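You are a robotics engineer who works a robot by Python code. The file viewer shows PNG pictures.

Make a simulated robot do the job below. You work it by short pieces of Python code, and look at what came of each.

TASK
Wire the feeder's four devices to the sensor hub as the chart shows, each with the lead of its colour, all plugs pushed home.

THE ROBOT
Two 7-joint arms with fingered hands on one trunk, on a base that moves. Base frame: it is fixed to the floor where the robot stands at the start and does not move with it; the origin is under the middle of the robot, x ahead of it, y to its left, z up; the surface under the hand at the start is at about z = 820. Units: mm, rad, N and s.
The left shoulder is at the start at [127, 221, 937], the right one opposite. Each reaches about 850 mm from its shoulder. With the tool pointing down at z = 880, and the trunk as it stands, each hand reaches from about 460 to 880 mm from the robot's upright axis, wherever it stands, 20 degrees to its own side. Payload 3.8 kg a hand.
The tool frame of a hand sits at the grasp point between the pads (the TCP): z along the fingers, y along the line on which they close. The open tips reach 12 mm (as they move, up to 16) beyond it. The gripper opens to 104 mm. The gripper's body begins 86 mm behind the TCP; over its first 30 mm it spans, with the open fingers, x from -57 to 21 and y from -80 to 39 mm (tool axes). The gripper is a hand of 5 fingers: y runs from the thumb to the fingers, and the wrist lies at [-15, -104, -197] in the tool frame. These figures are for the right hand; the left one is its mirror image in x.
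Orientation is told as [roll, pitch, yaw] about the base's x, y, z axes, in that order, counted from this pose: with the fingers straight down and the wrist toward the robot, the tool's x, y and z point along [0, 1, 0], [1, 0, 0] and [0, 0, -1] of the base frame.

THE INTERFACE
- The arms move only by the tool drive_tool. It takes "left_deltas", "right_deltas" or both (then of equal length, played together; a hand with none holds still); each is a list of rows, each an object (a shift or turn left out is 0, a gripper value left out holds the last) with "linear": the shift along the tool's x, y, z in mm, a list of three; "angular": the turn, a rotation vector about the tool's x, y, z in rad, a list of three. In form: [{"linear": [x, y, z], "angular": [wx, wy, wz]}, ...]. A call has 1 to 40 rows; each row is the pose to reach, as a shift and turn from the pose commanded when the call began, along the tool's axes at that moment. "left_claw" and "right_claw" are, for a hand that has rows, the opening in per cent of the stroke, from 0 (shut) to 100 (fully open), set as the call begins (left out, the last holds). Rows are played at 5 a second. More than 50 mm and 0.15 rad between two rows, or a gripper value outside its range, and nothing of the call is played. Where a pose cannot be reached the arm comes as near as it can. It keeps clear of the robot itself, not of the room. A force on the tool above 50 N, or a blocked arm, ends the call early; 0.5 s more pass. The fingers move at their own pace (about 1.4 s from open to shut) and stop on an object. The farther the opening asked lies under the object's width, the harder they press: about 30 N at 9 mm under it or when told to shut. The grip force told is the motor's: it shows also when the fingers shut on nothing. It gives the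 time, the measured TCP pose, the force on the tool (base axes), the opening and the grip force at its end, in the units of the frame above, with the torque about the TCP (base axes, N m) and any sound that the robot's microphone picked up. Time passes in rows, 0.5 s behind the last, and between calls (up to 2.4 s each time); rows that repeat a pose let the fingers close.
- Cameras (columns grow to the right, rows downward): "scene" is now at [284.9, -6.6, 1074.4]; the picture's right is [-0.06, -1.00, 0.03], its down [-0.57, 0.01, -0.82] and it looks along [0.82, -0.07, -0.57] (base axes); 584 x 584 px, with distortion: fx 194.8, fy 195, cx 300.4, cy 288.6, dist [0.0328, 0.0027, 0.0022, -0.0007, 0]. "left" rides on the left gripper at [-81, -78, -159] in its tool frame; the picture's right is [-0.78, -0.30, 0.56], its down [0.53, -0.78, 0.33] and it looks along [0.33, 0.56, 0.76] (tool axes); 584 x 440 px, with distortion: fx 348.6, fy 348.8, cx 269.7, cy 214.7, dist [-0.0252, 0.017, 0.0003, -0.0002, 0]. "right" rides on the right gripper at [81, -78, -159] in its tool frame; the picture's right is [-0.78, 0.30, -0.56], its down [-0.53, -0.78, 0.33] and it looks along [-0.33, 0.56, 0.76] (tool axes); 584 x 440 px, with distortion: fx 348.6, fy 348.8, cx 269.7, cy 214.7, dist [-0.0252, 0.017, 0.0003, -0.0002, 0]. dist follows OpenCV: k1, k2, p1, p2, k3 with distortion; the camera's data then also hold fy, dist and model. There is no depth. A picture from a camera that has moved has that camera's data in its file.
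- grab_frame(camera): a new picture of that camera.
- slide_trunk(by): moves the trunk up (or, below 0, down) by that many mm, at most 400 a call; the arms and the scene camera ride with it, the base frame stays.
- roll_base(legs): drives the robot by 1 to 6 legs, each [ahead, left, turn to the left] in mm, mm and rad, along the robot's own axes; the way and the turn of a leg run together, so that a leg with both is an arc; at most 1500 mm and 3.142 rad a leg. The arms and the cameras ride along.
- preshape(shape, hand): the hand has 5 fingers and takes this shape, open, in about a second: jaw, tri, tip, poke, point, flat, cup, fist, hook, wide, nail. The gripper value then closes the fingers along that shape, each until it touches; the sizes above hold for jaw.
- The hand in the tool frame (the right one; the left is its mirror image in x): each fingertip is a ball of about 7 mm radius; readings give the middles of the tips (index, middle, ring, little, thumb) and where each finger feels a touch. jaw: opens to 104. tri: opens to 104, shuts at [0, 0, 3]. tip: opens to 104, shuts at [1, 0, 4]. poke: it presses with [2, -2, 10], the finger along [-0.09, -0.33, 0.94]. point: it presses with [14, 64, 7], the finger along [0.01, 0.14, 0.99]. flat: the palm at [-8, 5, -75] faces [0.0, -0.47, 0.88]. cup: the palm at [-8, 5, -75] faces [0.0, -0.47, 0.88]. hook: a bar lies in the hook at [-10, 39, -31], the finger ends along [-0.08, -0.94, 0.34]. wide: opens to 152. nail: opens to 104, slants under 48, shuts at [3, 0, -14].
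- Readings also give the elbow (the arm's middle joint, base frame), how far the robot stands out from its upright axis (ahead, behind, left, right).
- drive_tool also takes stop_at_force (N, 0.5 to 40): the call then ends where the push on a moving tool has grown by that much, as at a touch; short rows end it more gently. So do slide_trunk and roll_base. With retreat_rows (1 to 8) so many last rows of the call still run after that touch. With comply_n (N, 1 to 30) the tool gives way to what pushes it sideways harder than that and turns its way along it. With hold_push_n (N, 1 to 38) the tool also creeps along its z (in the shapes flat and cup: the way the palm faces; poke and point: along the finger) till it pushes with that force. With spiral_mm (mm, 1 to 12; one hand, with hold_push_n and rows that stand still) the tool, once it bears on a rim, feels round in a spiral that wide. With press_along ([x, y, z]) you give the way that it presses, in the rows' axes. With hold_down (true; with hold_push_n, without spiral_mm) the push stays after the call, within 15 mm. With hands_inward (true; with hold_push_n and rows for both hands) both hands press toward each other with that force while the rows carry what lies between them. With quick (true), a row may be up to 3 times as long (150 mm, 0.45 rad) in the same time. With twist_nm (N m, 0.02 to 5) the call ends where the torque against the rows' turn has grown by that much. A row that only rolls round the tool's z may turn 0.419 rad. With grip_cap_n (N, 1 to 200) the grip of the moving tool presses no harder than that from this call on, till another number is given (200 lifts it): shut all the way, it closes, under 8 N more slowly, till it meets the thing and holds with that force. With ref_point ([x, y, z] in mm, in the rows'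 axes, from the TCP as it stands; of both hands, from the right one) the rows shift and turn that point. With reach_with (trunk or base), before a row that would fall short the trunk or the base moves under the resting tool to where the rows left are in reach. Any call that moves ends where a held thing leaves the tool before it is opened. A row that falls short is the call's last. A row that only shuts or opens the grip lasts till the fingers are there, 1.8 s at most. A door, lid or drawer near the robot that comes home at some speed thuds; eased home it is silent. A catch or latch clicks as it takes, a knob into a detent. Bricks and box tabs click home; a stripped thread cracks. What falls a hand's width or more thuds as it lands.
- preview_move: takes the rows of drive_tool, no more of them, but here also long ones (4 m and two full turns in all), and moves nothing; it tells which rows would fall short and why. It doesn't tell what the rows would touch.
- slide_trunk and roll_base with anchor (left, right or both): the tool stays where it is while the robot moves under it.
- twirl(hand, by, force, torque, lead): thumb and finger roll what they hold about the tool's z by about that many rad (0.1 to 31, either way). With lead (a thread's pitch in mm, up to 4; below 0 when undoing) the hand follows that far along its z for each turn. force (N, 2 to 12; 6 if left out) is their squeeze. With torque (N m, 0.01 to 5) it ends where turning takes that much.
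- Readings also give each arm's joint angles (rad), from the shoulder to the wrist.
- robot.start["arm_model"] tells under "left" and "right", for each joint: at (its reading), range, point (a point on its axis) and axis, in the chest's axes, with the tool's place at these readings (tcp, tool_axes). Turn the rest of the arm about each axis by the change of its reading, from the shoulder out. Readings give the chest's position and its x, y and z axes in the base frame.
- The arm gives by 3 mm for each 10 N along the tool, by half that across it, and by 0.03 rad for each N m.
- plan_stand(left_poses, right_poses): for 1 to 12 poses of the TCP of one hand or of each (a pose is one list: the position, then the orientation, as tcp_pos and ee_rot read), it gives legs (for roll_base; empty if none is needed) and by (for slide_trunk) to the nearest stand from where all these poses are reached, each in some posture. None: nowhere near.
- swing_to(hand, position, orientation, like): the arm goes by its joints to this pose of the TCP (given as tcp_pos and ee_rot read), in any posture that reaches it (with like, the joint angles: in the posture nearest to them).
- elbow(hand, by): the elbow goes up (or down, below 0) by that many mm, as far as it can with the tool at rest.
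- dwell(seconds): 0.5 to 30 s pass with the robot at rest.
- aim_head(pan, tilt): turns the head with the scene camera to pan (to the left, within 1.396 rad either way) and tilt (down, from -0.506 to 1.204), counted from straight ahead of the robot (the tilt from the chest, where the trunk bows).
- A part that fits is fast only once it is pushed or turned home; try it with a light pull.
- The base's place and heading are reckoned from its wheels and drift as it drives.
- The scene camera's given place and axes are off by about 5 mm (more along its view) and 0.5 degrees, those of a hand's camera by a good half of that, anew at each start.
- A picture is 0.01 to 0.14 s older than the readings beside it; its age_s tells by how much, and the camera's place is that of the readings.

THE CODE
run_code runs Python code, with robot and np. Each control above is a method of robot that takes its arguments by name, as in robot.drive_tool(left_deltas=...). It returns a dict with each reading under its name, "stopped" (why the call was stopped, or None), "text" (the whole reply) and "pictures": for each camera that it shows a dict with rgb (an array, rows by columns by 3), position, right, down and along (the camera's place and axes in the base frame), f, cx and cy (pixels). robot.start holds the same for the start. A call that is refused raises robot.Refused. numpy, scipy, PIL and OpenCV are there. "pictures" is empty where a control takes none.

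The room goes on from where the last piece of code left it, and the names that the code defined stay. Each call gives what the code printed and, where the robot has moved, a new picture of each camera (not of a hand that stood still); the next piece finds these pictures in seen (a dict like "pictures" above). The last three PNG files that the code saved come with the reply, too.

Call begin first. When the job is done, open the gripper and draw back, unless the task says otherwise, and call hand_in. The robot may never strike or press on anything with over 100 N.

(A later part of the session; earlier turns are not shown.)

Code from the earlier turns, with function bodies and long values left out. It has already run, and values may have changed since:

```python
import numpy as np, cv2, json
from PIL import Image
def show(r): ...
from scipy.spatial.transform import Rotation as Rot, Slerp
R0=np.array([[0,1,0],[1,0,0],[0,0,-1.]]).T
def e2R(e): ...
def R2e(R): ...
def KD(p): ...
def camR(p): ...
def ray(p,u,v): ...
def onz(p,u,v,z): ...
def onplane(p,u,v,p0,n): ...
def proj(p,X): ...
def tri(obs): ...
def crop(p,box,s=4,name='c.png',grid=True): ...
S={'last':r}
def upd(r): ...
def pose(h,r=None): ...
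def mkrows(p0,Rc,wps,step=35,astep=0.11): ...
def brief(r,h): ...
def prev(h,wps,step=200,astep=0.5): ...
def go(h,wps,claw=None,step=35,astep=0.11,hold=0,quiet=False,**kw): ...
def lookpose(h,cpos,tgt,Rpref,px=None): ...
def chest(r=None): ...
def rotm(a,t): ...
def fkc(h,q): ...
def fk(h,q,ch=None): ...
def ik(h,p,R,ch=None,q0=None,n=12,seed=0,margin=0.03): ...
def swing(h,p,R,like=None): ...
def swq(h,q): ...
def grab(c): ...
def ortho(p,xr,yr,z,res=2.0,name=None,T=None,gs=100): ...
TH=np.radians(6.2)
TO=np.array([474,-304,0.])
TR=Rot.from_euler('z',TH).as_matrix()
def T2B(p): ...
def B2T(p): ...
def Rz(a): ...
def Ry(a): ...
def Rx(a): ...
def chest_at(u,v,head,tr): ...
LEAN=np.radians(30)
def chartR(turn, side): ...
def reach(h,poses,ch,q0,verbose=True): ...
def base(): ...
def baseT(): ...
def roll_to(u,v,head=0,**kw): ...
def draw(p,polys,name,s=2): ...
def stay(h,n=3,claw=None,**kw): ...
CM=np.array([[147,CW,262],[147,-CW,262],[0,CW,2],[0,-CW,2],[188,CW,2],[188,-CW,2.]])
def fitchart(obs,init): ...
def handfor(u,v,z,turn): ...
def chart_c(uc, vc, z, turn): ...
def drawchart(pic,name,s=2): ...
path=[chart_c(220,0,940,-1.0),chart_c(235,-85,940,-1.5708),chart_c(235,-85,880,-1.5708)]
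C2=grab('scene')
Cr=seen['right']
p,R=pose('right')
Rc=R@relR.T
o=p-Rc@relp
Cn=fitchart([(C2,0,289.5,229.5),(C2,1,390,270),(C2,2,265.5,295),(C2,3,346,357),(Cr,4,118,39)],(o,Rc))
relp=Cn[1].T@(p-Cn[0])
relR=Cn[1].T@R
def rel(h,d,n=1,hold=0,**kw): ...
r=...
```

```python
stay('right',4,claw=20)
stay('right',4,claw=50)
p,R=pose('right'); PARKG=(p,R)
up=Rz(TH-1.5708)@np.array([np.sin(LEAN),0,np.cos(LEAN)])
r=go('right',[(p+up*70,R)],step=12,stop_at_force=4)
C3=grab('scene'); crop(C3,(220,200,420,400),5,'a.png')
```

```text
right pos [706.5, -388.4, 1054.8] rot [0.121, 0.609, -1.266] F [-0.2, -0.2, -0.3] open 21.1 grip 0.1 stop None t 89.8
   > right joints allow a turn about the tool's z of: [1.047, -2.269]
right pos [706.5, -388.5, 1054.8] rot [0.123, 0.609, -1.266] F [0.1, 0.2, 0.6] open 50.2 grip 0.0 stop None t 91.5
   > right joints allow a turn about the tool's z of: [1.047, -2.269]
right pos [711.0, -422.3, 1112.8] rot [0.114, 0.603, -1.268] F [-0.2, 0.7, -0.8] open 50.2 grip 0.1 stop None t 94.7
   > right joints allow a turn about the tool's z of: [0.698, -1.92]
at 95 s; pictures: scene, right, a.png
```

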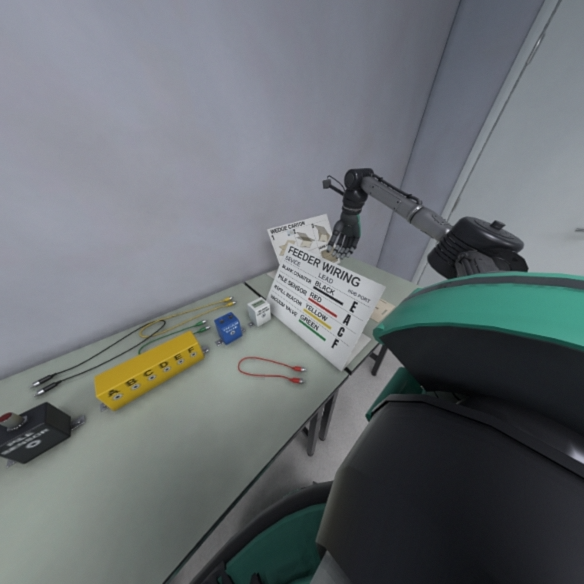

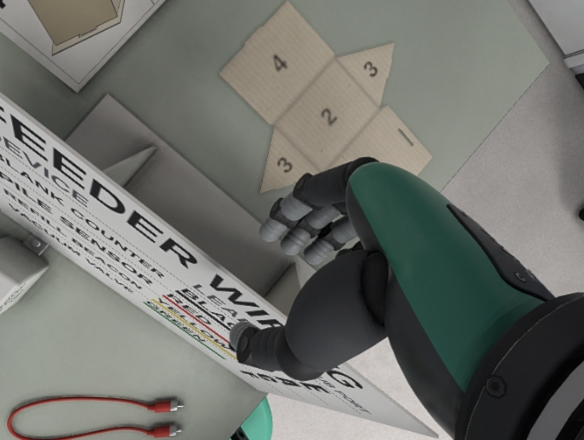

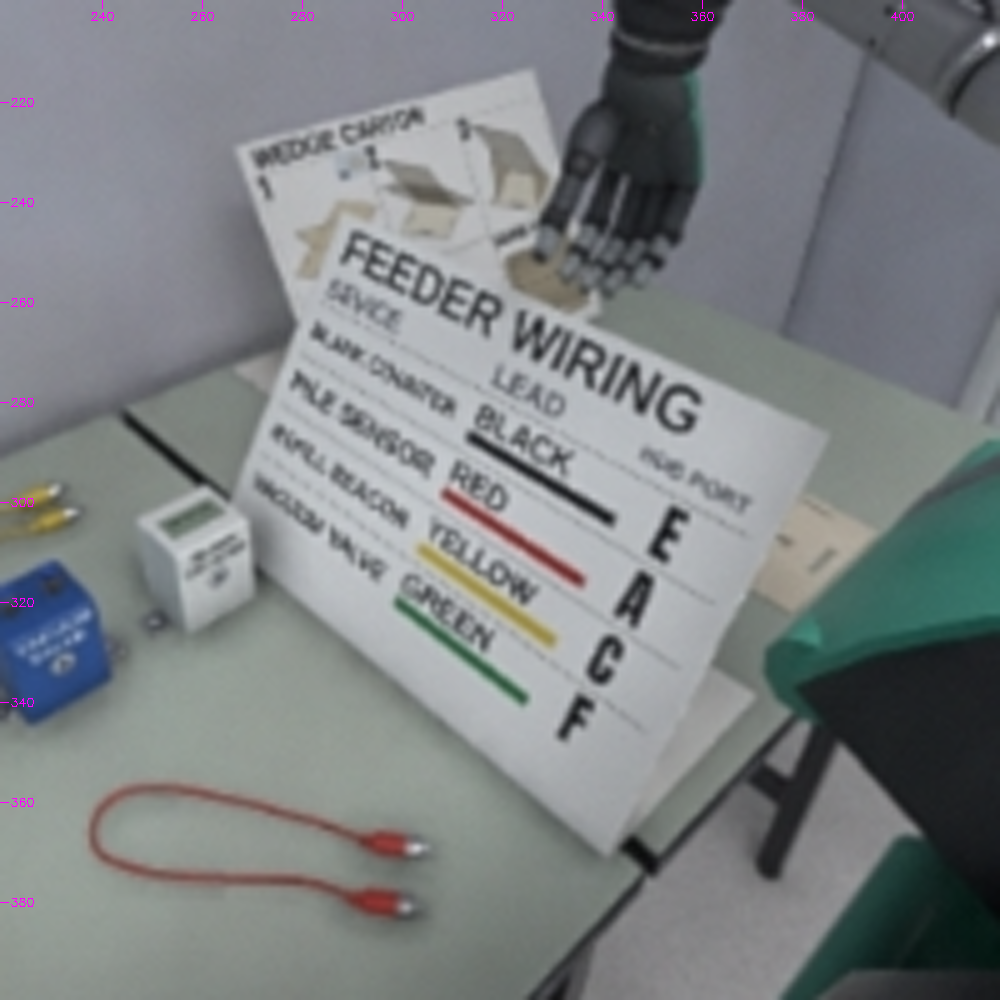

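```python
p,R=pose('right')
go('right',[(p+[0,0,70],R),(T2B([200,150,1200]),Rz(TH-0.3)@Ry(0.2)@R0),(T2B([230,300,1100]),Rz(TH+0.4)@R0)])
upd(robot.aim_head(pan=-0.1,tilt=0.6))
for sh in ['tip','nail','tri']:
    r=upd(robot.preshape(shape=sh,hand='right')); print(sh,r['right_fingertips'],r['right_opening'])
    for c in (30,12):
        r=upd(robot.drive_tool(right_deltas=[{'linear':[0,0,0]}]*6,right_claw=c)); print('  ',c,r['right_fingertips'],r['right_opening'])
    a=grab('right')['rgb']; b=cv2.resize(grab('scene')['rgb'][150:370,230:450],(440,440),interpolation=cv2.INTER_CUBIC)
    Image.fromarray(np.hstack([a,b])).save(sh+'.png')
```

```text
right pos [671.9, 19.0, 1103.3] rot [0.001, -0.004, 0.507] F [-0.4, -1.1, -0.1] open 50.3 grip 0.0 stop None t 99.2
   > right joints allow a turn about the tool's z of: [2.618, -3.491]
tip [[0.5, 54.8, 3.6], [-8.9, -4.4, -43.0], [-24.3, -7.1, -51.6], [-36.3, -8.9, -56.8], [-0.2, -58.6, 1.5]] 95.1
   30 [[-0.3, 22.9, 4.6], [-9.3, -3.9, -46.8], [-25.2, -7.8, -54.7], [-36.6, -9.8, -62.4], [0.0, -23.9, 3.4]] 30.4
   12 [[0.8, 13.0, 4.0], [-9.3, -3.9, -46.8], [-25.2, -7.8, -54.7], [-35.3, -8.2, -61.7], [0.5, -13.6, 3.7]] 12.9
nail [[0.5, 57.0, 2.9], [-9.3, -3.9, -46.8], [-25.2, -7.8, -54.7], [-35.3, -8.2, -61.7], [-0.2, -58.1, 2.0]] 100.7
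   30 [[1.4, 23.2, -14.3], [-9.3, -3.9, -46.8], [-25.2, -7.8, -54.7], [-35.3, -8.2, -61.7], [1.9, -24.7, -15.3]] 31.4
   12 [[2.8, 13.1, -14.6], [-9.3, -3.9, -46.8], [-25.2, -7.8, -54.7], [-35.3, -8.2, -61.7], [3.4, -14.5, -15.1]] 12.1
tri [[8.1, 57.5, 3.2], [-8.6, 53.5, 3.4], [-25.2, -7.8, -54.7], [-35.3, -8.2, -61.7], [1.2, -56.2, 1.5]] 93.5
   30 [[7.8, 21.8, 4.2], [-9.5, 22.9, 3.9], [-25.2, -7.8, -54.7], [-35.7, -8.2, -61.0], [-0.6, -23.1, 4.0]] 28.8
   12 [[8.3, 13.7, 3.4], [-9.0, 13.9, 4.6], [-25.2, -7.8, -54.7], [-37.4, -7.9, -62.6], [-0.2, -13.8, 3.0]] 12.2
at 118 s; pictures: scene, right, tip.png, nail.png, tri.png
```

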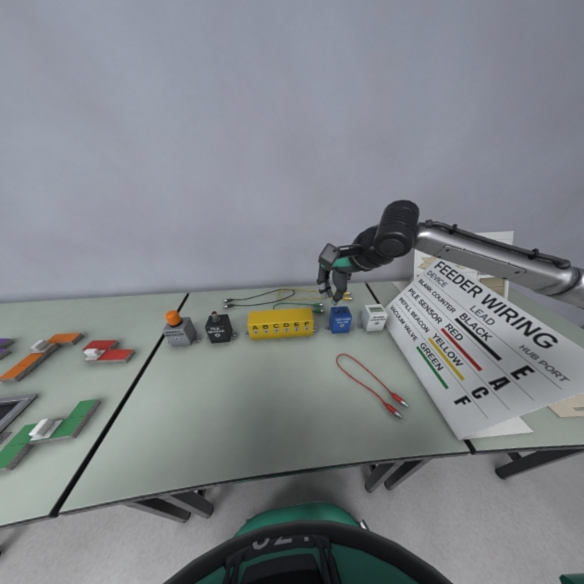

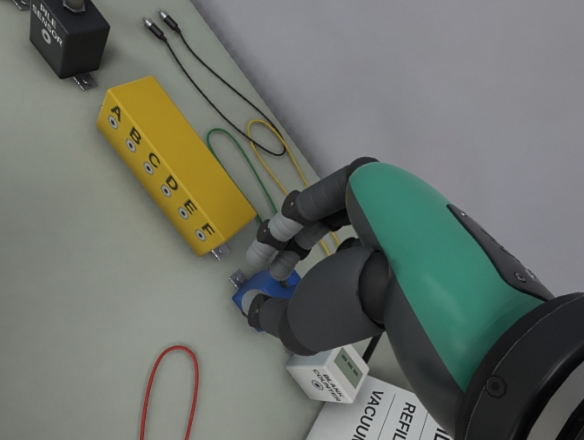

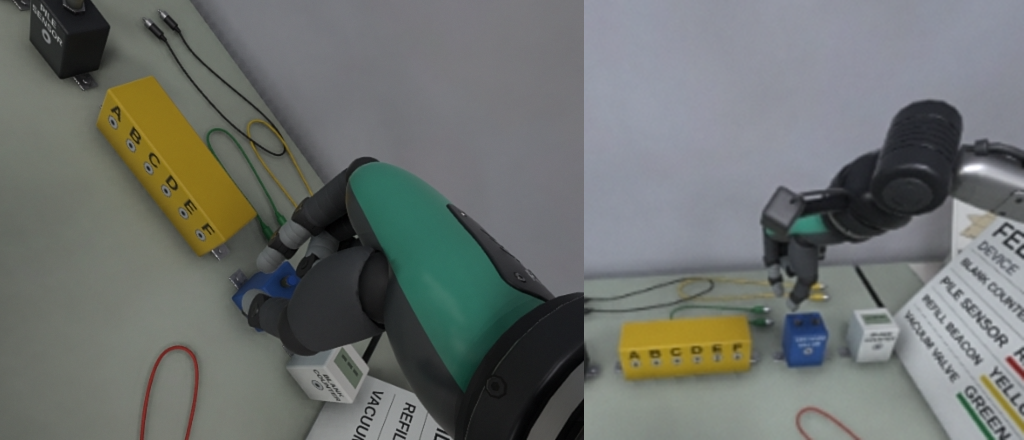

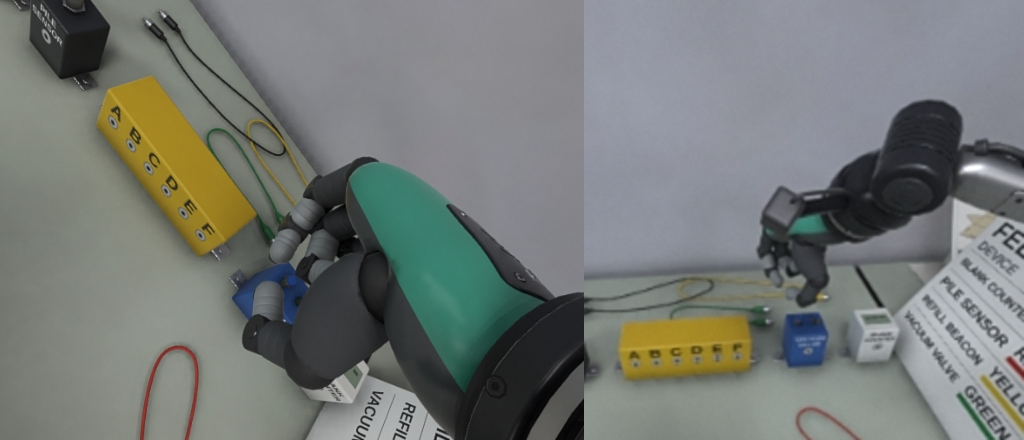

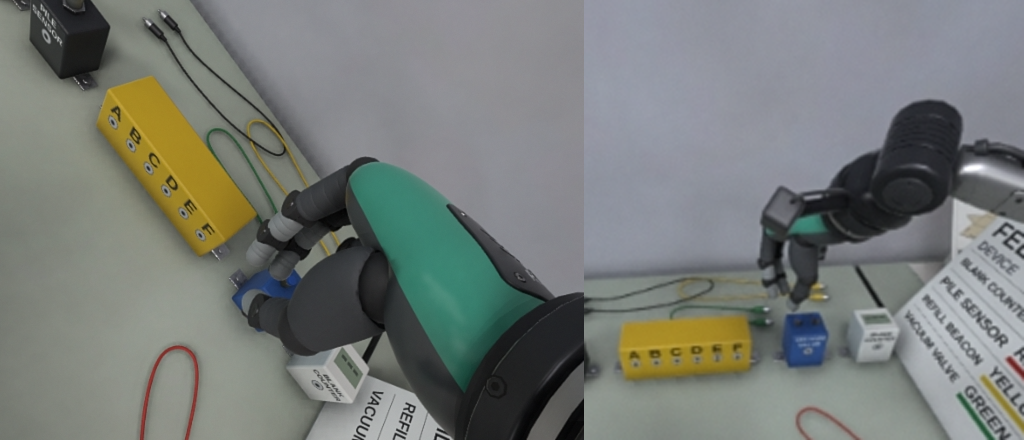

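```python
upd(robot.preshape(shape='jaw',hand='right'))
go('right',[(T2B([200,330,1250]),Rz(TH+0.4)@Ry(-0.2)@R0)])
r=upd(robot.slide_trunk(by=-140)); show(r)
p,R=lookpose('left',T2B([-20,950,1120]),T2B([-60,400,850]),Rz(TH-0.9)@R0,px=(400,200))
print(B2T(p))
rr=prev('left',[(p,R)])
if 'fall short' not in rr['text']: go('left',[(p,R)])
B2=grab('left'); b=baseT()
draw(B2,[[T2B([b[0]+dx,b[1]+100,z]) for z in np.arange(300,1300,50)] for dx in (0,100,200)]+[[T2B([b[0]+dx,b[1]+100,z]) for dx in (0,100,200,300)] for z in (400,600,800,1000)],'a.png')
```

```text
right pos [636.3, 46.9, 1249.5] rot [0.001, -0.194, 0.508] F [-0.4, 0.1, 0.2] open 98.8 grip 0.0 stop None t 120.4
   > right joints allow a turn about the tool's z of: [2.793, -3.491]
clock 122.6 | stopped None | left_tcp_pos [483.9, 584.0, 1111.3] | left_ee_rot [0.003, -0.203, -0.197] | left_wrist_force [-0.2, -0.6, -0.4] | left_opening 103.5 | left_gripper_force 0.2 | right_tcp_pos [636.7, 47.0, 1110.9] | right_ee_rot [0.006, -0.205, 0.509] | right_wrist_force [-0.9, -0.1, -0.2] | right_opening 98.8 | right_gripper_force 0.1 | robot x, y, heading [206.5, 90.5, 0.108] | chest position [230.5, 93.5, 1116.0] | trunk travel left (down, up) [-192.0, 264.0] | head pan, tilt [-0.101, 0.6] | 
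[  36.1  802.3 1003.9]
every row is in reach
left fingertips at the last pose, as now bent (base frame): [[447.0, 453.0, 1033.0], [461.0, 455.0, 1024.0], [477.0, 462.0, 1019.0], [492.0, 480.0, 1024.0], [394.0, 538.0, 973.0]]
left pos [422.1, 496.8, 1004.0] rot [-0.596, -0.516, -0.962] F [0.2, -0.4, 0.0] open 103.5 grip 0.0 stop None t 125.3
   > left joints allow a turn about the tool's z of: [0.524, -4.363]
at 125 s; pictures: scene, right, left, a.png
```

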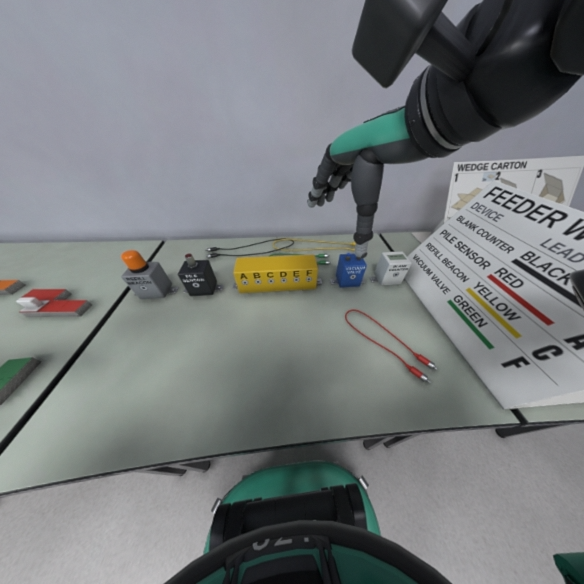

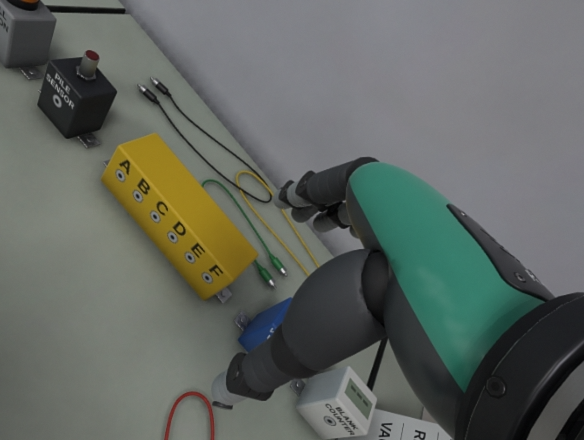

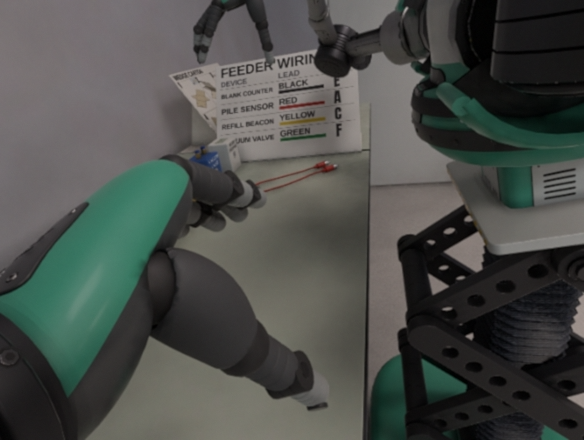

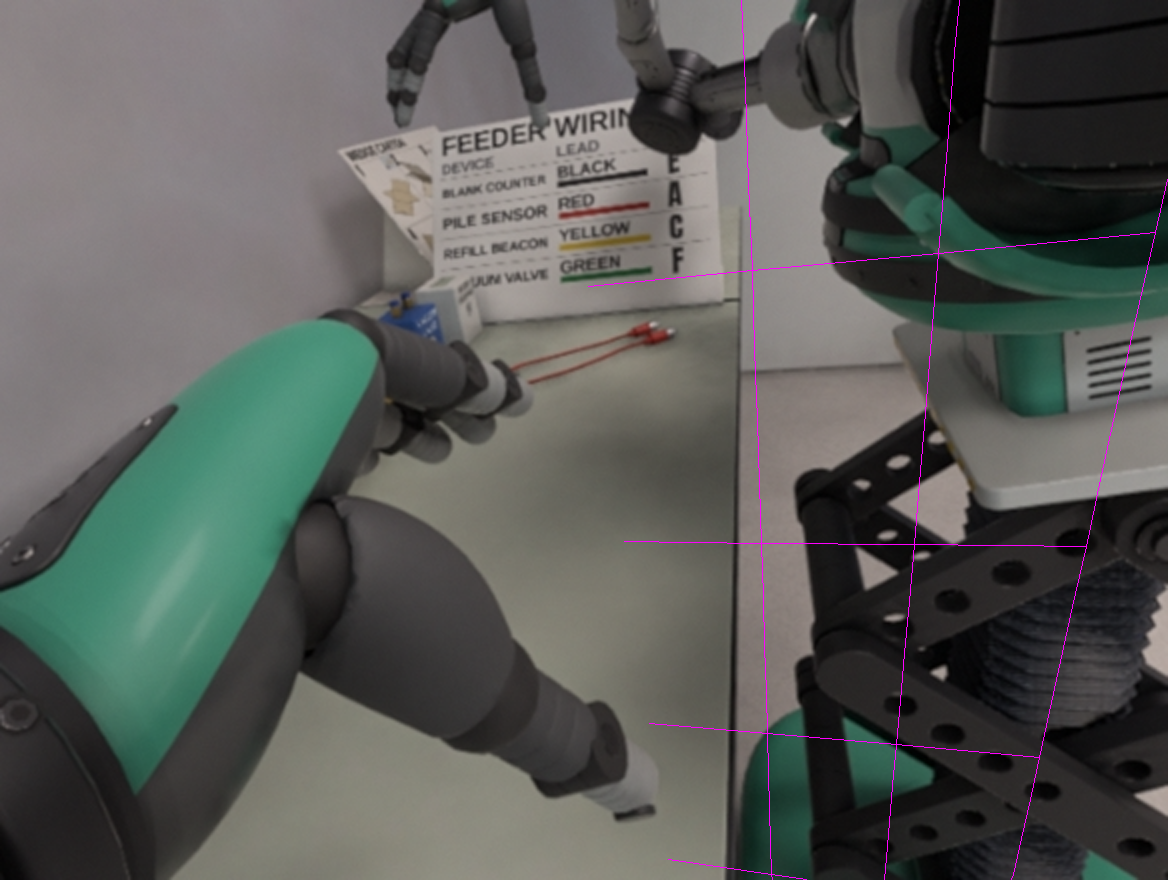

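```python
go('left',[(T2B([150,750,1120]),Rz(TH-0.4)@Ry(-0.2)@R0)])
roll_to(-178,425,stop_at_force=10)
p,R=lookpose('right',T2B([380,330,1200]),T2B([520,330,825]),Rz(TH+0.2)@R0,px=(160,150))
print(B2T(p),R2e(R).round(2).tolist())
rr=prev('right',[(p,R)])
pl,Rl=lookpose('left',T2B([400,620,1180]),T2B([560,560,825]),Rz(TH-0.2)@R0,px=(400,150))
print(B2T(pl),R2e(Rl).round(2).tolist())
rl=prev('left',[(pl,Rl)])
```

```text
left pos [543.0, 457.8, 1117.4] rot [0.001, -0.197, -0.291] F [-0.9, 0.5, 0.6] open 103.5 grip 0.2 stop None t 127.7
   > left joints allow a turn about the tool's z of: [1.745, -2.967]
base [-176.7  428.8   -0. ] -0.002 None [496.0, 389.0, 570.0, 491.0]
[ 430.   243.8 1032.2] [-0.07, 0.25, 0.26]
every row is in reach
right fingertips at the last pose, as now bent (base frame): [[929.0, 4.0, 1014.0], [933.0, -12.0, 1015.0], [939.0, -28.0, 1019.0], [945.0, -40.0, 1040.0], [819.0, -30.0, 1046.0]]
[ 474.2  685.6 1010.8] [-0.01, 0.13, -0.11]
every row is in reach
left fingertips at the last pose, as now bent (base frame): [[929.0, 417.0, 999.0], [932.0, 433.0, 998.0], [935.0, 450.0, 1002.0], [936.0, 465.0, 1021.0], [815.0, 435.0, 1015.0]]
at 129 s; pictures: scene, right, left
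```

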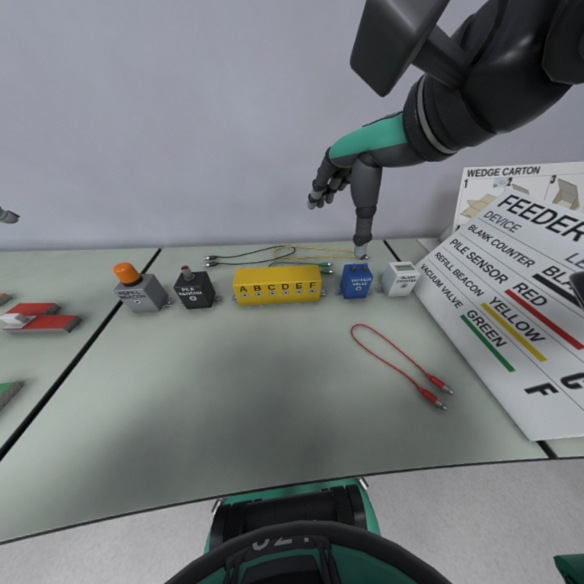

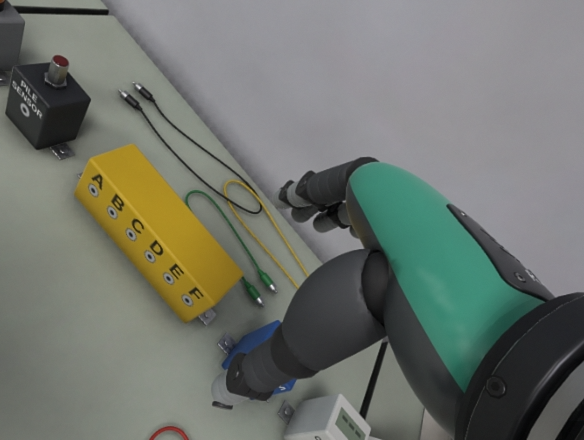

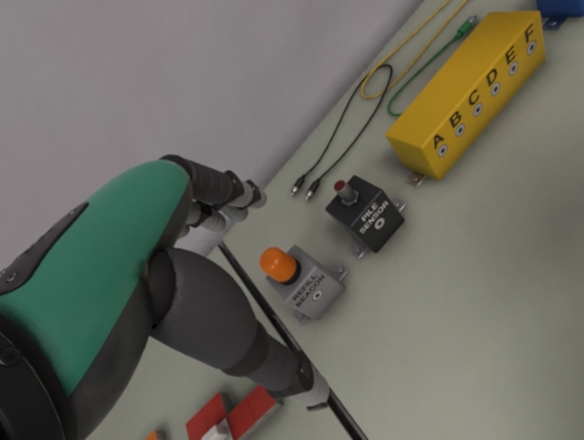

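```python
VR=[seen['right']]; VL=[seen['left']]
go('right',[(p,R)]); go('left',[(pl,Rl)])
VR.append(grab('right')); VL.append(grab('left'))
TT=(TO,TR)
ortho(VR[-1],(330,700),(100,620),824,0.5,'a.png',T=TT,gs=50); ortho(VL[-1],(330,700),(300,820),824,0.5,'b.png',T=TT,gs=50);
```

```text
right pos [876.4, -16.2, 1032.4] rot [-0.072, 0.26, 0.252] F [0.3, -0.1, -1.0] open 98.8 grip 0.1 stop None t 131.3
   > right joints allow a turn about the tool's z of: [1.745, -1.396]
left pos [870.9, 430.3, 1010.0] rot [-0.011, 0.129, -0.112] F [-0.2, -0.4, -0.3] open 103.5 grip 0.1 stop None t 133.6
   > left joints allow a turn about the tool's z of: [1.047, -1.745]
at 134 s; pictures: scene, right, left, a.png, b.png
```

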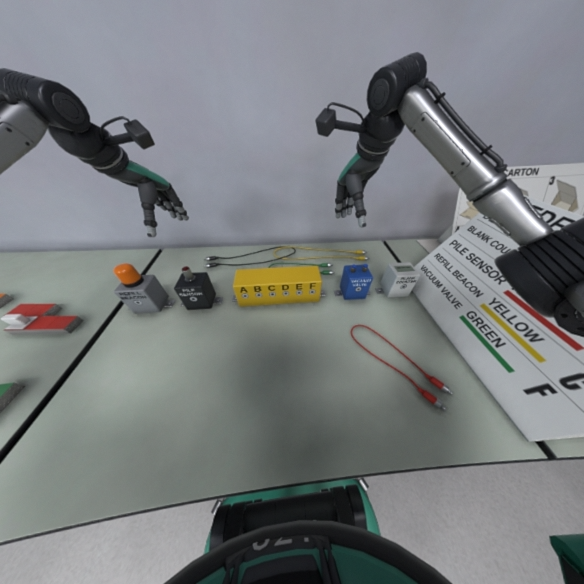

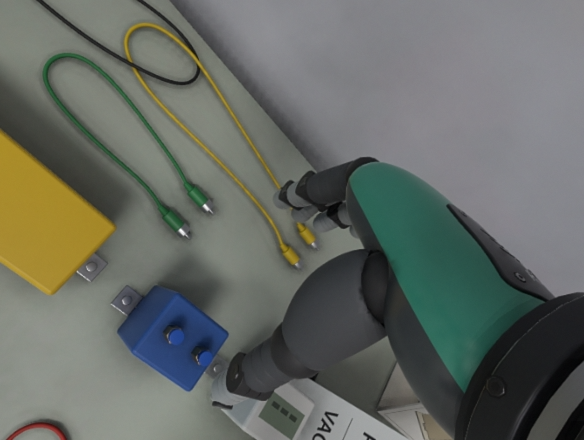

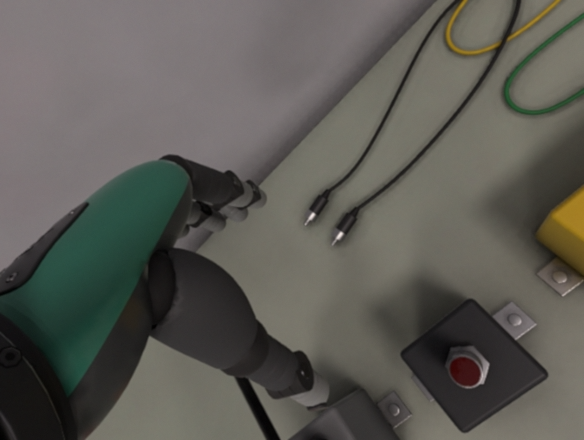

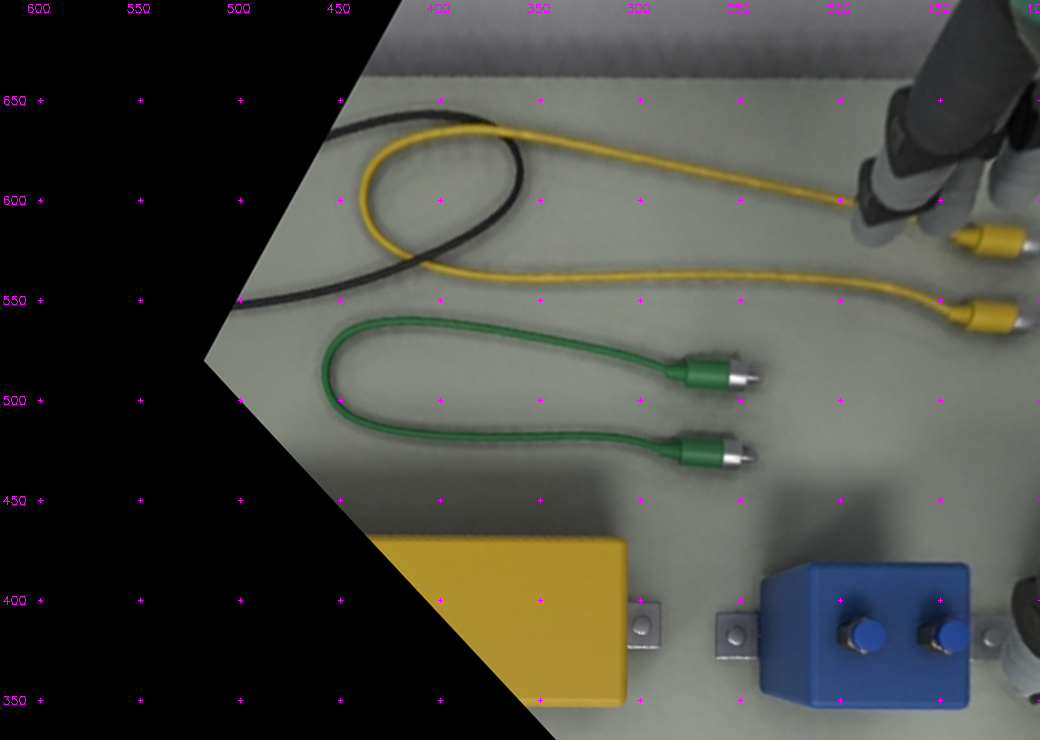

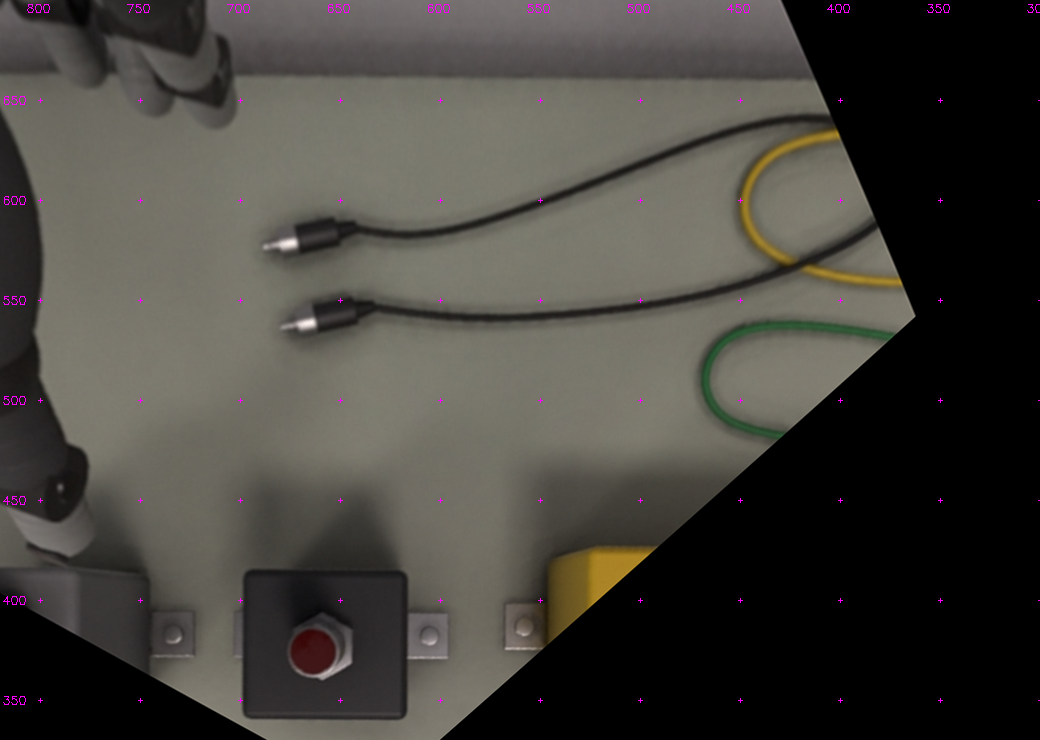

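```python
def plugR(h,ang,tilt,roll=0.0):
    # ang: heading of the plug's axis in the table frame; tilt: fingers lean toward the plug's nose
    a=Rz(TH+ang)@np.array([1.,0,0]); dn=np.array([0,0,-1.])
    z=dn*np.cos(tilt)+a*np.sin(tilt); y=np.cross(a,dn)*(1 if h=='right' else -1); x=np.cross(y,z)
    return Rot.from_rotvec(a*roll).as_matrix()@np.array([x,y,z]).T
go('left',[(T2B([330,760,1080]),Rz(TH-0.3)@R0),(T2B([220,780,1060]),plugR('left',0.3,0.5))])
wp=[(T2B([300,300,1050]),plugR('right',-0.7,0.3)),(T2B([260,400,900]),plugR('right',0,0.55))]
rr=prev('right',wp)
upd(robot.preshape(shape='tip',hand='right'));upd(robot.preshape(shape='tip',hand='left'))
if 'fall short' not in rr['text']: go('right',wp,claw=14)
print(B2T(S['last']['right_elbow']),S['last']['right_joint angles'])
VR.append(grab('right')); VL.append(grab('left'))
crop(VR[-1],(100,80,400,380),3,'a.png')
```

```text
left pos [609.0, 491.8, 1059.7] rot [0.505, -0.003, -1.158] F [0.2, 0.4, 0.4] open 103.5 grip 0.1 stop None t 137.3
   > left joints allow a turn about the tool's z of: [1.222, -0.698]
every row is in reach
right fingertips at the last pose, as now bent (base frame): [[680.0, 181.0, 894.0], [695.0, 183.0, 903.0], [707.0, 185.0, 915.0], [710.0, 182.0, 940.0], [698.0, 63.0, 898.0]]
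right pos [691.3, 124.8, 900.1] rot [-0.552, 0.0, 1.678] F [-0.4, -0.6, 0.0] open 16.0 grip 0.1 stop None t 142.6
   > right joints allow a turn about the tool's z of: [2.618, -3.491]
[ 61.6  -2.  996.7] [1.098, 0.857, -1.035, 2.321, 0.984, -1.073, -0.422]
at 143 s; pictures: scene, right, left, a.png
```

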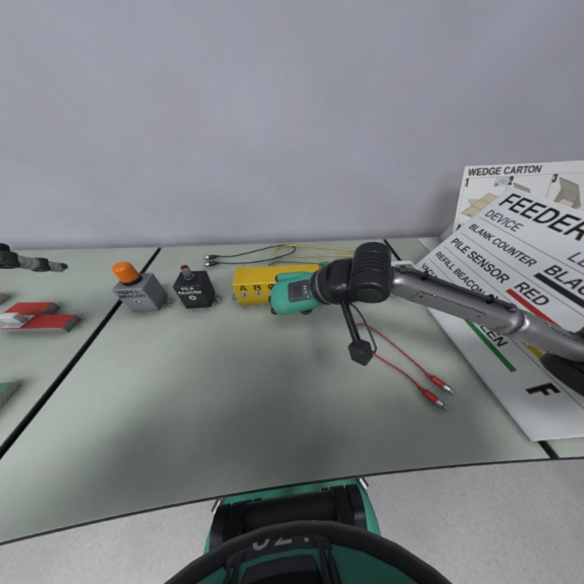

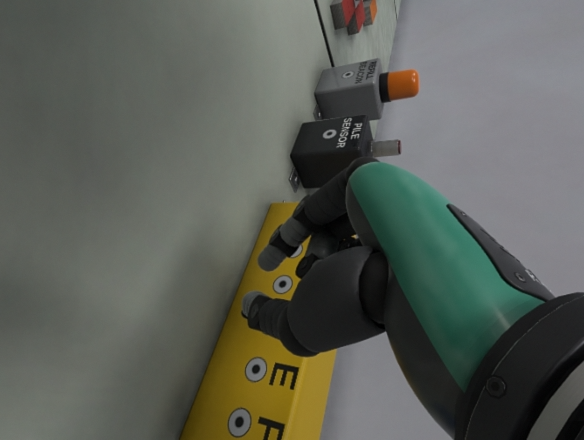

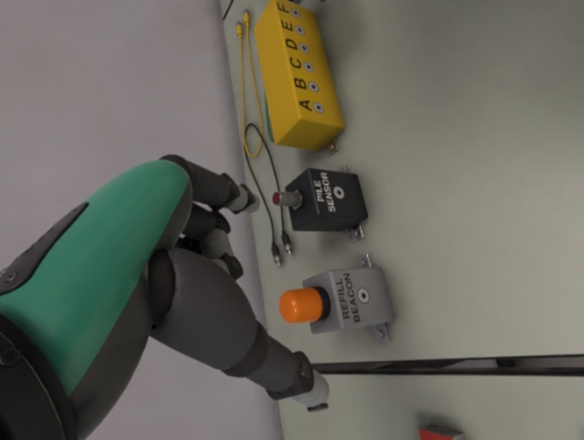

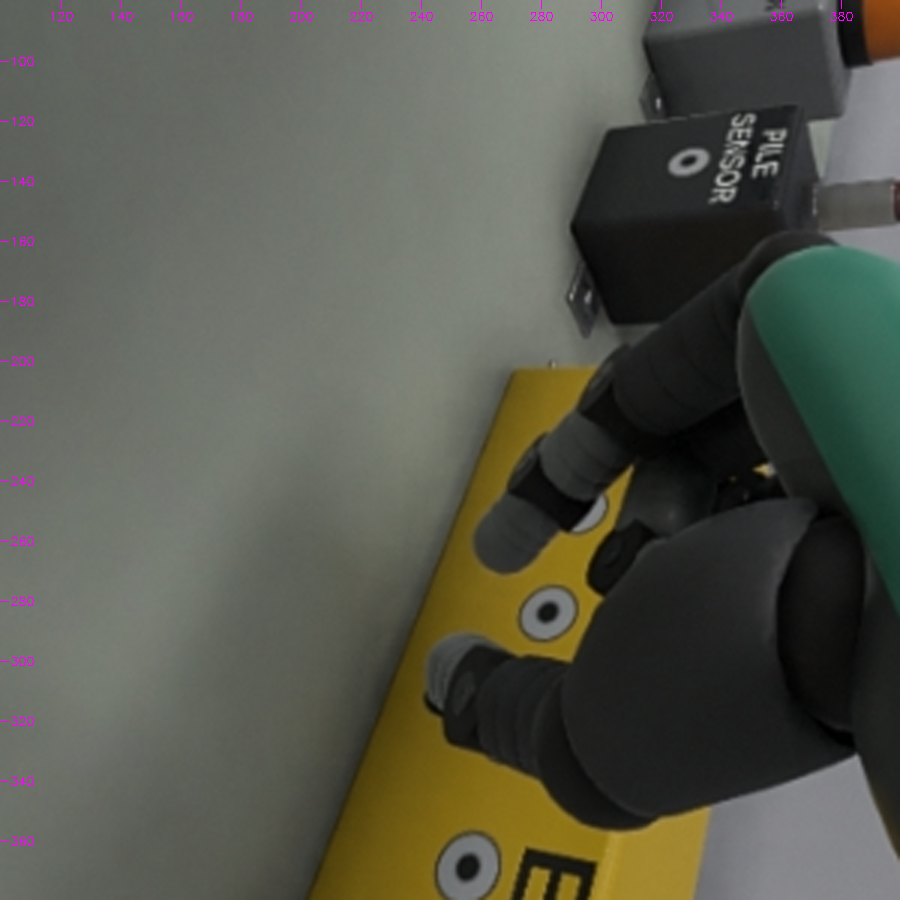

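```python
PARK=dict(u0=15,u1=450,v0=8)
def dchart(P):
    P=B2T(P); a=np.array([PARK['v0'],822.]); b=np.array([PARK['v0']-148,1085.]); d=b-a
    t=np.clip((P[1:]-a)@d/(d@d),0,1); e=np.linalg.norm(P[1:]-a-t*d); du=max(PARK['u0']-P[0],P[0]-PARK['u1'],0)
    return np.hypot(e,du)
def clear(h='right',q=None):
    q=S['last'][h+'_joint angles'] if q is None else q
    p,R,pts=fk(h,q); e,w=pts[3],pts[5]
    return dict(elbow=B2T(e).round().tolist(),ce=round(dchart(e)-75),cf=round(min(dchart(e+(w-e)*s) for s in np.linspace(0,1,8))-42),cw=round(dchart(w)-50))
print(clear())
r=upd(robot.elbow(hand='right',by=150)); brief(r,'right'); print(clear(),r['right_joint angles'])
```

```text
{'elbow': [62.0, 0.0, 993.0], 'ce': 3, 'cf': 36, 'cw': 329}
right pos [691.1, 124.6, 899.7] rot [-0.552, -0.002, 1.678] F [-0.1, 0.4, 0.0] open 16.0 grip 0.1 stop None t 144.4
{'elbow': [81.0, -10.0, 1142.0], 'ce': 66, 'cf': 99, 'cw': 329} [1.93, 0.918, -1.887, 2.313, 1.03, -0.653, -0.091]
at 144 s; pictures: scene
```

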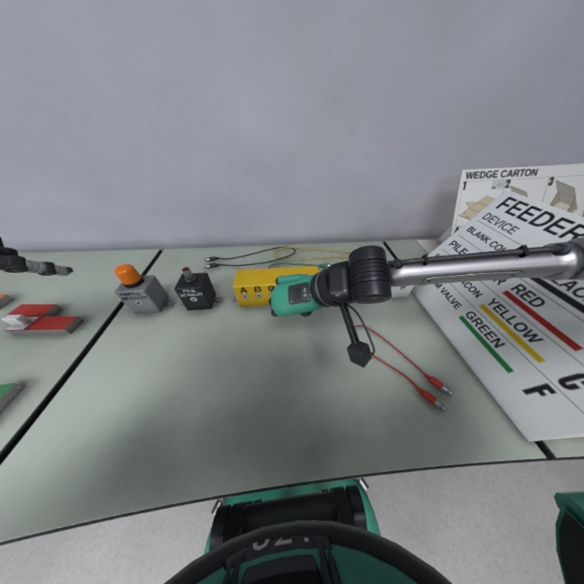

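```python
def planeimg(p,c,ex,ey,half,res):
    n=int(round(half/res)); g=np.arange(-n,n+1)*res; A,B=np.meshgrid(g,g)
    P=c+A.reshape(-1,1)*ex+B.reshape(-1,1)*ey; uv=proj(p,P).astype('f4')
    ok=(uv[:,0]>0)&(uv[:,0]<p['rgb'].shape[1]-1)&(uv[:,1]>0)&(uv[:,1]<p['rgb'].shape[0]-1)&(((P-p['position'])@p['along'])>0)
    return cv2.remap(np.ascontiguousarray(p['rgb']),uv[:,0].reshape(A.shape),uv[:,1].reshape(A.shape),cv2.INTER_CUBIC),ok.mean()
EU,EV,EZ=TR[:,0],TR[:,1],np.array([0,0,1.])
v=VR[-1]; 
print([B2T(tri([(VR[0],*a),(VR[-1],*b)])[0]) for a,b in [((188,300),(239,422)),((169,278),(255.5,369)),((131,234),(282,283.5)),((25,110),(329,133.5))]])
SK={'F':[355,338,866],'E':[355,374,866],'D':[355,410,866],'C':[355,446,866],'B':[355,482,866],'A':[355,518,866],'pile':[352,665,866],'beacon':[352,780,866],'vac':[352,207,866],'cnt':[352,85,866]}
ims=[]
for v in (VR[0],VR[-1],VL[0],VL[-1]):
    ims.append(np.hstack([planeimg(v,T2B(SK[k]),-EV,-EZ,18,0.3)[0] for k in SK]))
Image.fromarray(np.vstack(ims)).save('a.png')
```

```text
[array([353.3, 339. , 863.5]), array([353.3, 374.8, 863.5]), array([353.3, 446.1, 863.4]), array([355. , 645.3, 862.7])]
at 144 s; pictures: a.png
```

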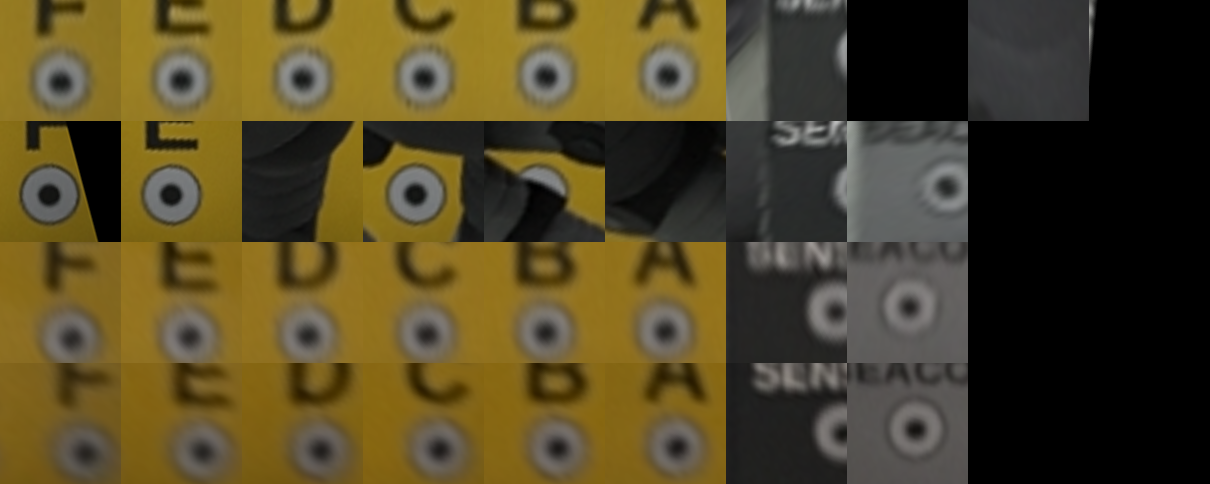

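```python
SK={'F':[353.5,339,863.5],'E':[353.5,375,863.5],'D':[353.5,411,863.5],'C':[353.5,447,863.5],'B':[353.5,483,863.5],'A':[353.5,519,863.5],'pile':[354,648,863],'beacon':[354,775,863],'vac':[352,207,863],'cnt':[352,85,863]}
res=0.25; g=np.arange(-32,33)*res; rr_=np.hypot(*np.meshgrid(g,g))
TPL=cv2.GaussianBlur(((rr_>3)&(rr_<8.2)).astype('f4'),(0,0),3); MASK=(rr_<7.0).astype('f4')
def findring(p,X,half=20):
    im,ok=planeimg(p,X,-EV,-EZ,half,res)
    if ok<0.5: return None
    gr=im[:,:,2].astype('f4')
    m=cv2.matchTemplate(gr,TPL,cv2.TM_CCOEFF_NORMED,mask=MASK); m[~np.isfinite(m)]=-1; m[m>1.001]=-1
    i,j=np.unravel_index(np.argmax(m),m.shape)
    if i in(0,m.shape[0]-1) or j in (0,m.shape[1]-1): return None
    di=0.5*(m[i-1,j]-m[i+1,j])/(m[i-1,j]-2*m[i,j]+m[i+1,j]); dj=0.5*(m[i,j-1]-m[i,j+1])/(m[i,j-1]-2*m[i,j]+m[i,j+1])
    c=(m.shape[0]-1)/2; Y=X-EV*(j+dj-c)*res-EZ*(i+di-c)*res
    return proj(p,Y),float(m[i,j]),Y
def gosafe(h,wp,**kw):
    p0,Rc=pose(h); r=robot.preview_move(**{h+'_deltas':mkrows(p0,Rc,wp,200,0.5)})
    if 'fall short' in r['text']: print('NOT MOVED',r['text'].split('\n')[0]); return None
    r=go(h,wp,quiet=True,**kw); print(h,B2T(r[h+'_tcp_pos']),'F',r[h+'_wrist_force'],'open',r[h+'_opening'],r['stopped'],r[h+'_joint angles'],clear(h) if h=='right' else B2T(r['left_elbow']))
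    if 'out of reach' in r['text']: print('  OUT OF REACH')
    return r
for wp in ([(T2B([270,330,900]),plugR('right',0,0.55))],[(T2B([250,560,910]),plugR('right',-0.3,0.7))],[(T2B([230,400,920]),plugR('right',-0.9,0.6))],[(T2B([230,250,920]),plugR('right',-1.2,0.5,-0.3))]):
    if gosafe('right',wp): VR.append(grab('right'))
Image.fromarray(np.vstack([np.hstack([VR[-4]['rgb'],VR[-3]['rgb']]),np.hstack([VR[-2]['rgb'],VR[-1]['rgb']])])).save('a.png')
```

```text
right [272.1 330.6 901.1] F [0.3, -0.3, -0.2] open 16.0 None [1.976, 1.183, -1.944, 2.335, 1.29, -0.588, -0.485] {'elbow': [18.0, -55.0, 1135.0], 'ce': 24, 'cf': 57, 'cw': 265}
right [248.2 558.4 907.9] F [0.2, -0.5, 0.3] open 16.0 None [1.84, 0.195, -1.751, 2.077, 0.635, -1.248, 0.607] {'elbow': [176.0, 175.0, 1130.0], 'ce': 222, 'cf': 255, 'cw': 494}
right [226.7 399.  921.7] F [0.3, 0.7, 0.2] open 16.0 None [1.824, 0.487, -1.696, 2.375, 0.728, -1.714, 0.993] {'elbow': [155.0, 94.0, 1129.0], 'ce': 150, 'cf': 183, 'cw': 435}
right [229.6 249.4 919.9] F [0.4, 0.6, 0.6] open 16.0 None [1.862, 0.927, -1.627, 2.363, 1.101, -1.707, 0.794] {'elbow': [82.0, -11.0, 1129.0], 'ce': 58, 'cf': 91, 'cw': 360}
at 151 s; pictures: scene, right, a.png
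```

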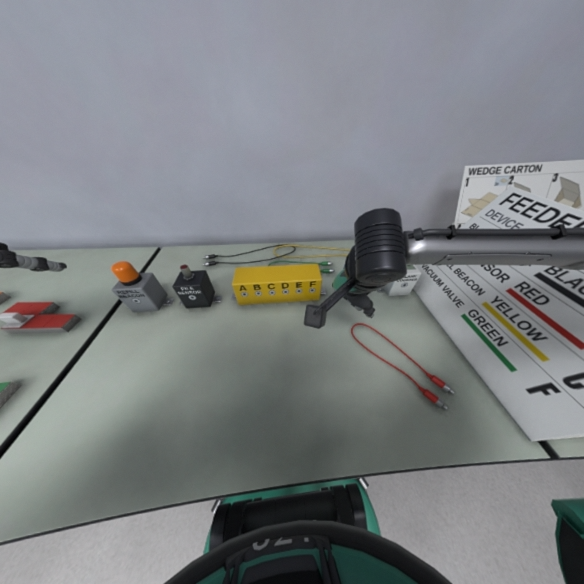

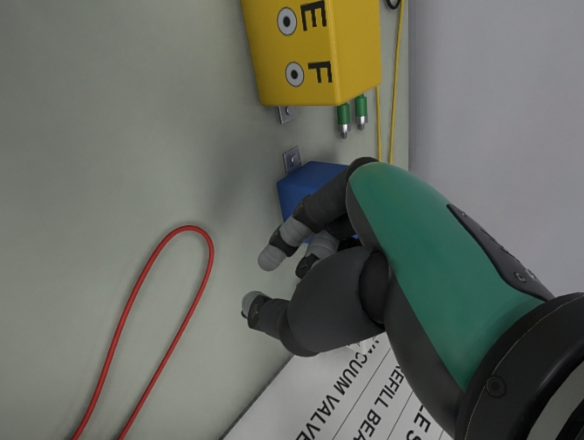

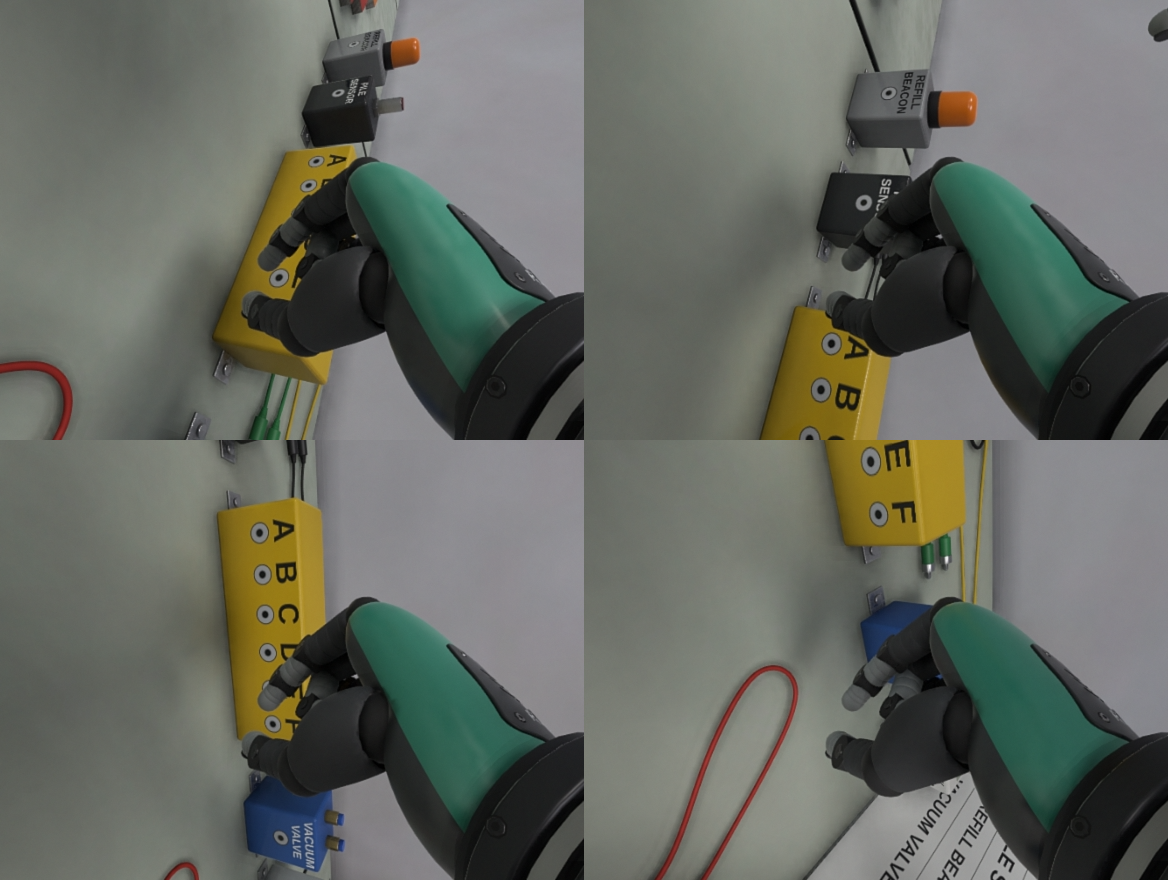

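```python
for wp in ([(T2B([270,150,940]),Rz(TH-0.2)@Ry(-0.3)@R0)],[(T2B([290,230,940]),Rz(TH-0.5)@Ry(-0.4)@R0)],[(T2B([280,380,950]),Rz(TH+0.0)@Ry(-0.3)@R0)],[(T2B([270,300,1050]),plugR('right',-0.9,0.3))]):
    if gosafe('right',wp): VR.append(grab('right'))
Image.fromarray(np.vstack([np.hstack([VR[-4]['rgb'],VR[-3]['rgb']]),np.hstack([VR[-2]['rgb'],VR[-1]['rgb']])])).save('a.png')
for wp in ([(T2B([250,800,950]),plugR('left',0.3,0.6))],[(T2B([270,690,900]),plugR('left',0.0,0.55))],[(T2B([230,600,920]),plugR('left',0.7,0.6))],[(T2B([280,640,950]),Rz(TH+0.1)@Ry(-0.3)@R0)]):
    if gosafe('left',wp,claw=14): VL.append(grab('left'))
Image.fromarray(np.vstack([np.hstack([VL[-4]['rgb'],VL[-3]['rgb']]),np.hstack([VL[-2]['rgb'],VL[-1]['rgb']])])).save('b.png')
```

```text
NOT MOVED right hand would fall short: row 2 (row 2: joint 4 at its end (1 is at the shoulder); short by 50.0 mm and 0.454 rad; the last pose is in reach with the trunk moved by 50.0 mm; with reach_with the robot looks for a place from which the rows are in reach)
right [292.8 230.3 939.7] F [-0.2, -0.3, -0.1] open 16.0 None [1.707, 0.983, -1.642, 2.454, 0.469, -1.892, 1.831] {'elbow': [70.0, -23.0, 1101.0], 'ce': 35, 'cf': 68, 'cw': 332}
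right [278.2 380.7 951.4] F [0.0, -0.4, 0.4] open 16.0 None [1.74, 0.705, -1.578, 2.381, 0.618, -1.655, 1.628] {'elbow': [125.0, 38.0, 1112.0], 'ce': 93, 'cf': 126, 'cw': 404}
right [ 270.6  300.1 1050.1] F [0.3, 0.2, 0.4] open 16.0 None [1.95, 1.028, -1.325, 2.29, 1.34, -1.417, 0.515] {'elbow': [54.0, -31.0, 1156.0], 'ce': 56, 'cf': 89, 'cw': 384}
left [249.1 801.5 949.2] F [0.0, 0.7, 0.3] open 25.6 None [1.424, 1.988, -1.297, 2.229, 2.094, -0.705, -1.436] [-198.8  924.6 1152.9]
left [269.9 690.3 900.9] F [-0.2, 0.5, -1.4] open 14.5 None [1.34, 1.672, -1.295, 2.217, 1.983, -0.719, -1.447] [-110.4  941.9 1123.5]
NOT MOVED left hand would fall short: row 2 (row 2: joint 4 at its end (1 is at the shoulder); short by 52.0 mm and 0.367 rad; the last pose is in reach with the trunk moved by 100.0 mm; with reach_with the robot looks for a place from which the rows are in reach)
NOT MOVED left hand would fall short: row 3, 4 (row 3: joint 4 at its end (1 is at the shoulder); short by 12.0 mm and 0.262 rad; the last pose is in reach with the trunk moved by 50.0 mm; with reach_with the robot looks for a place from which the rows are in reach)
at 160 s; pictures: scene, right, left, a.png, b.png
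```

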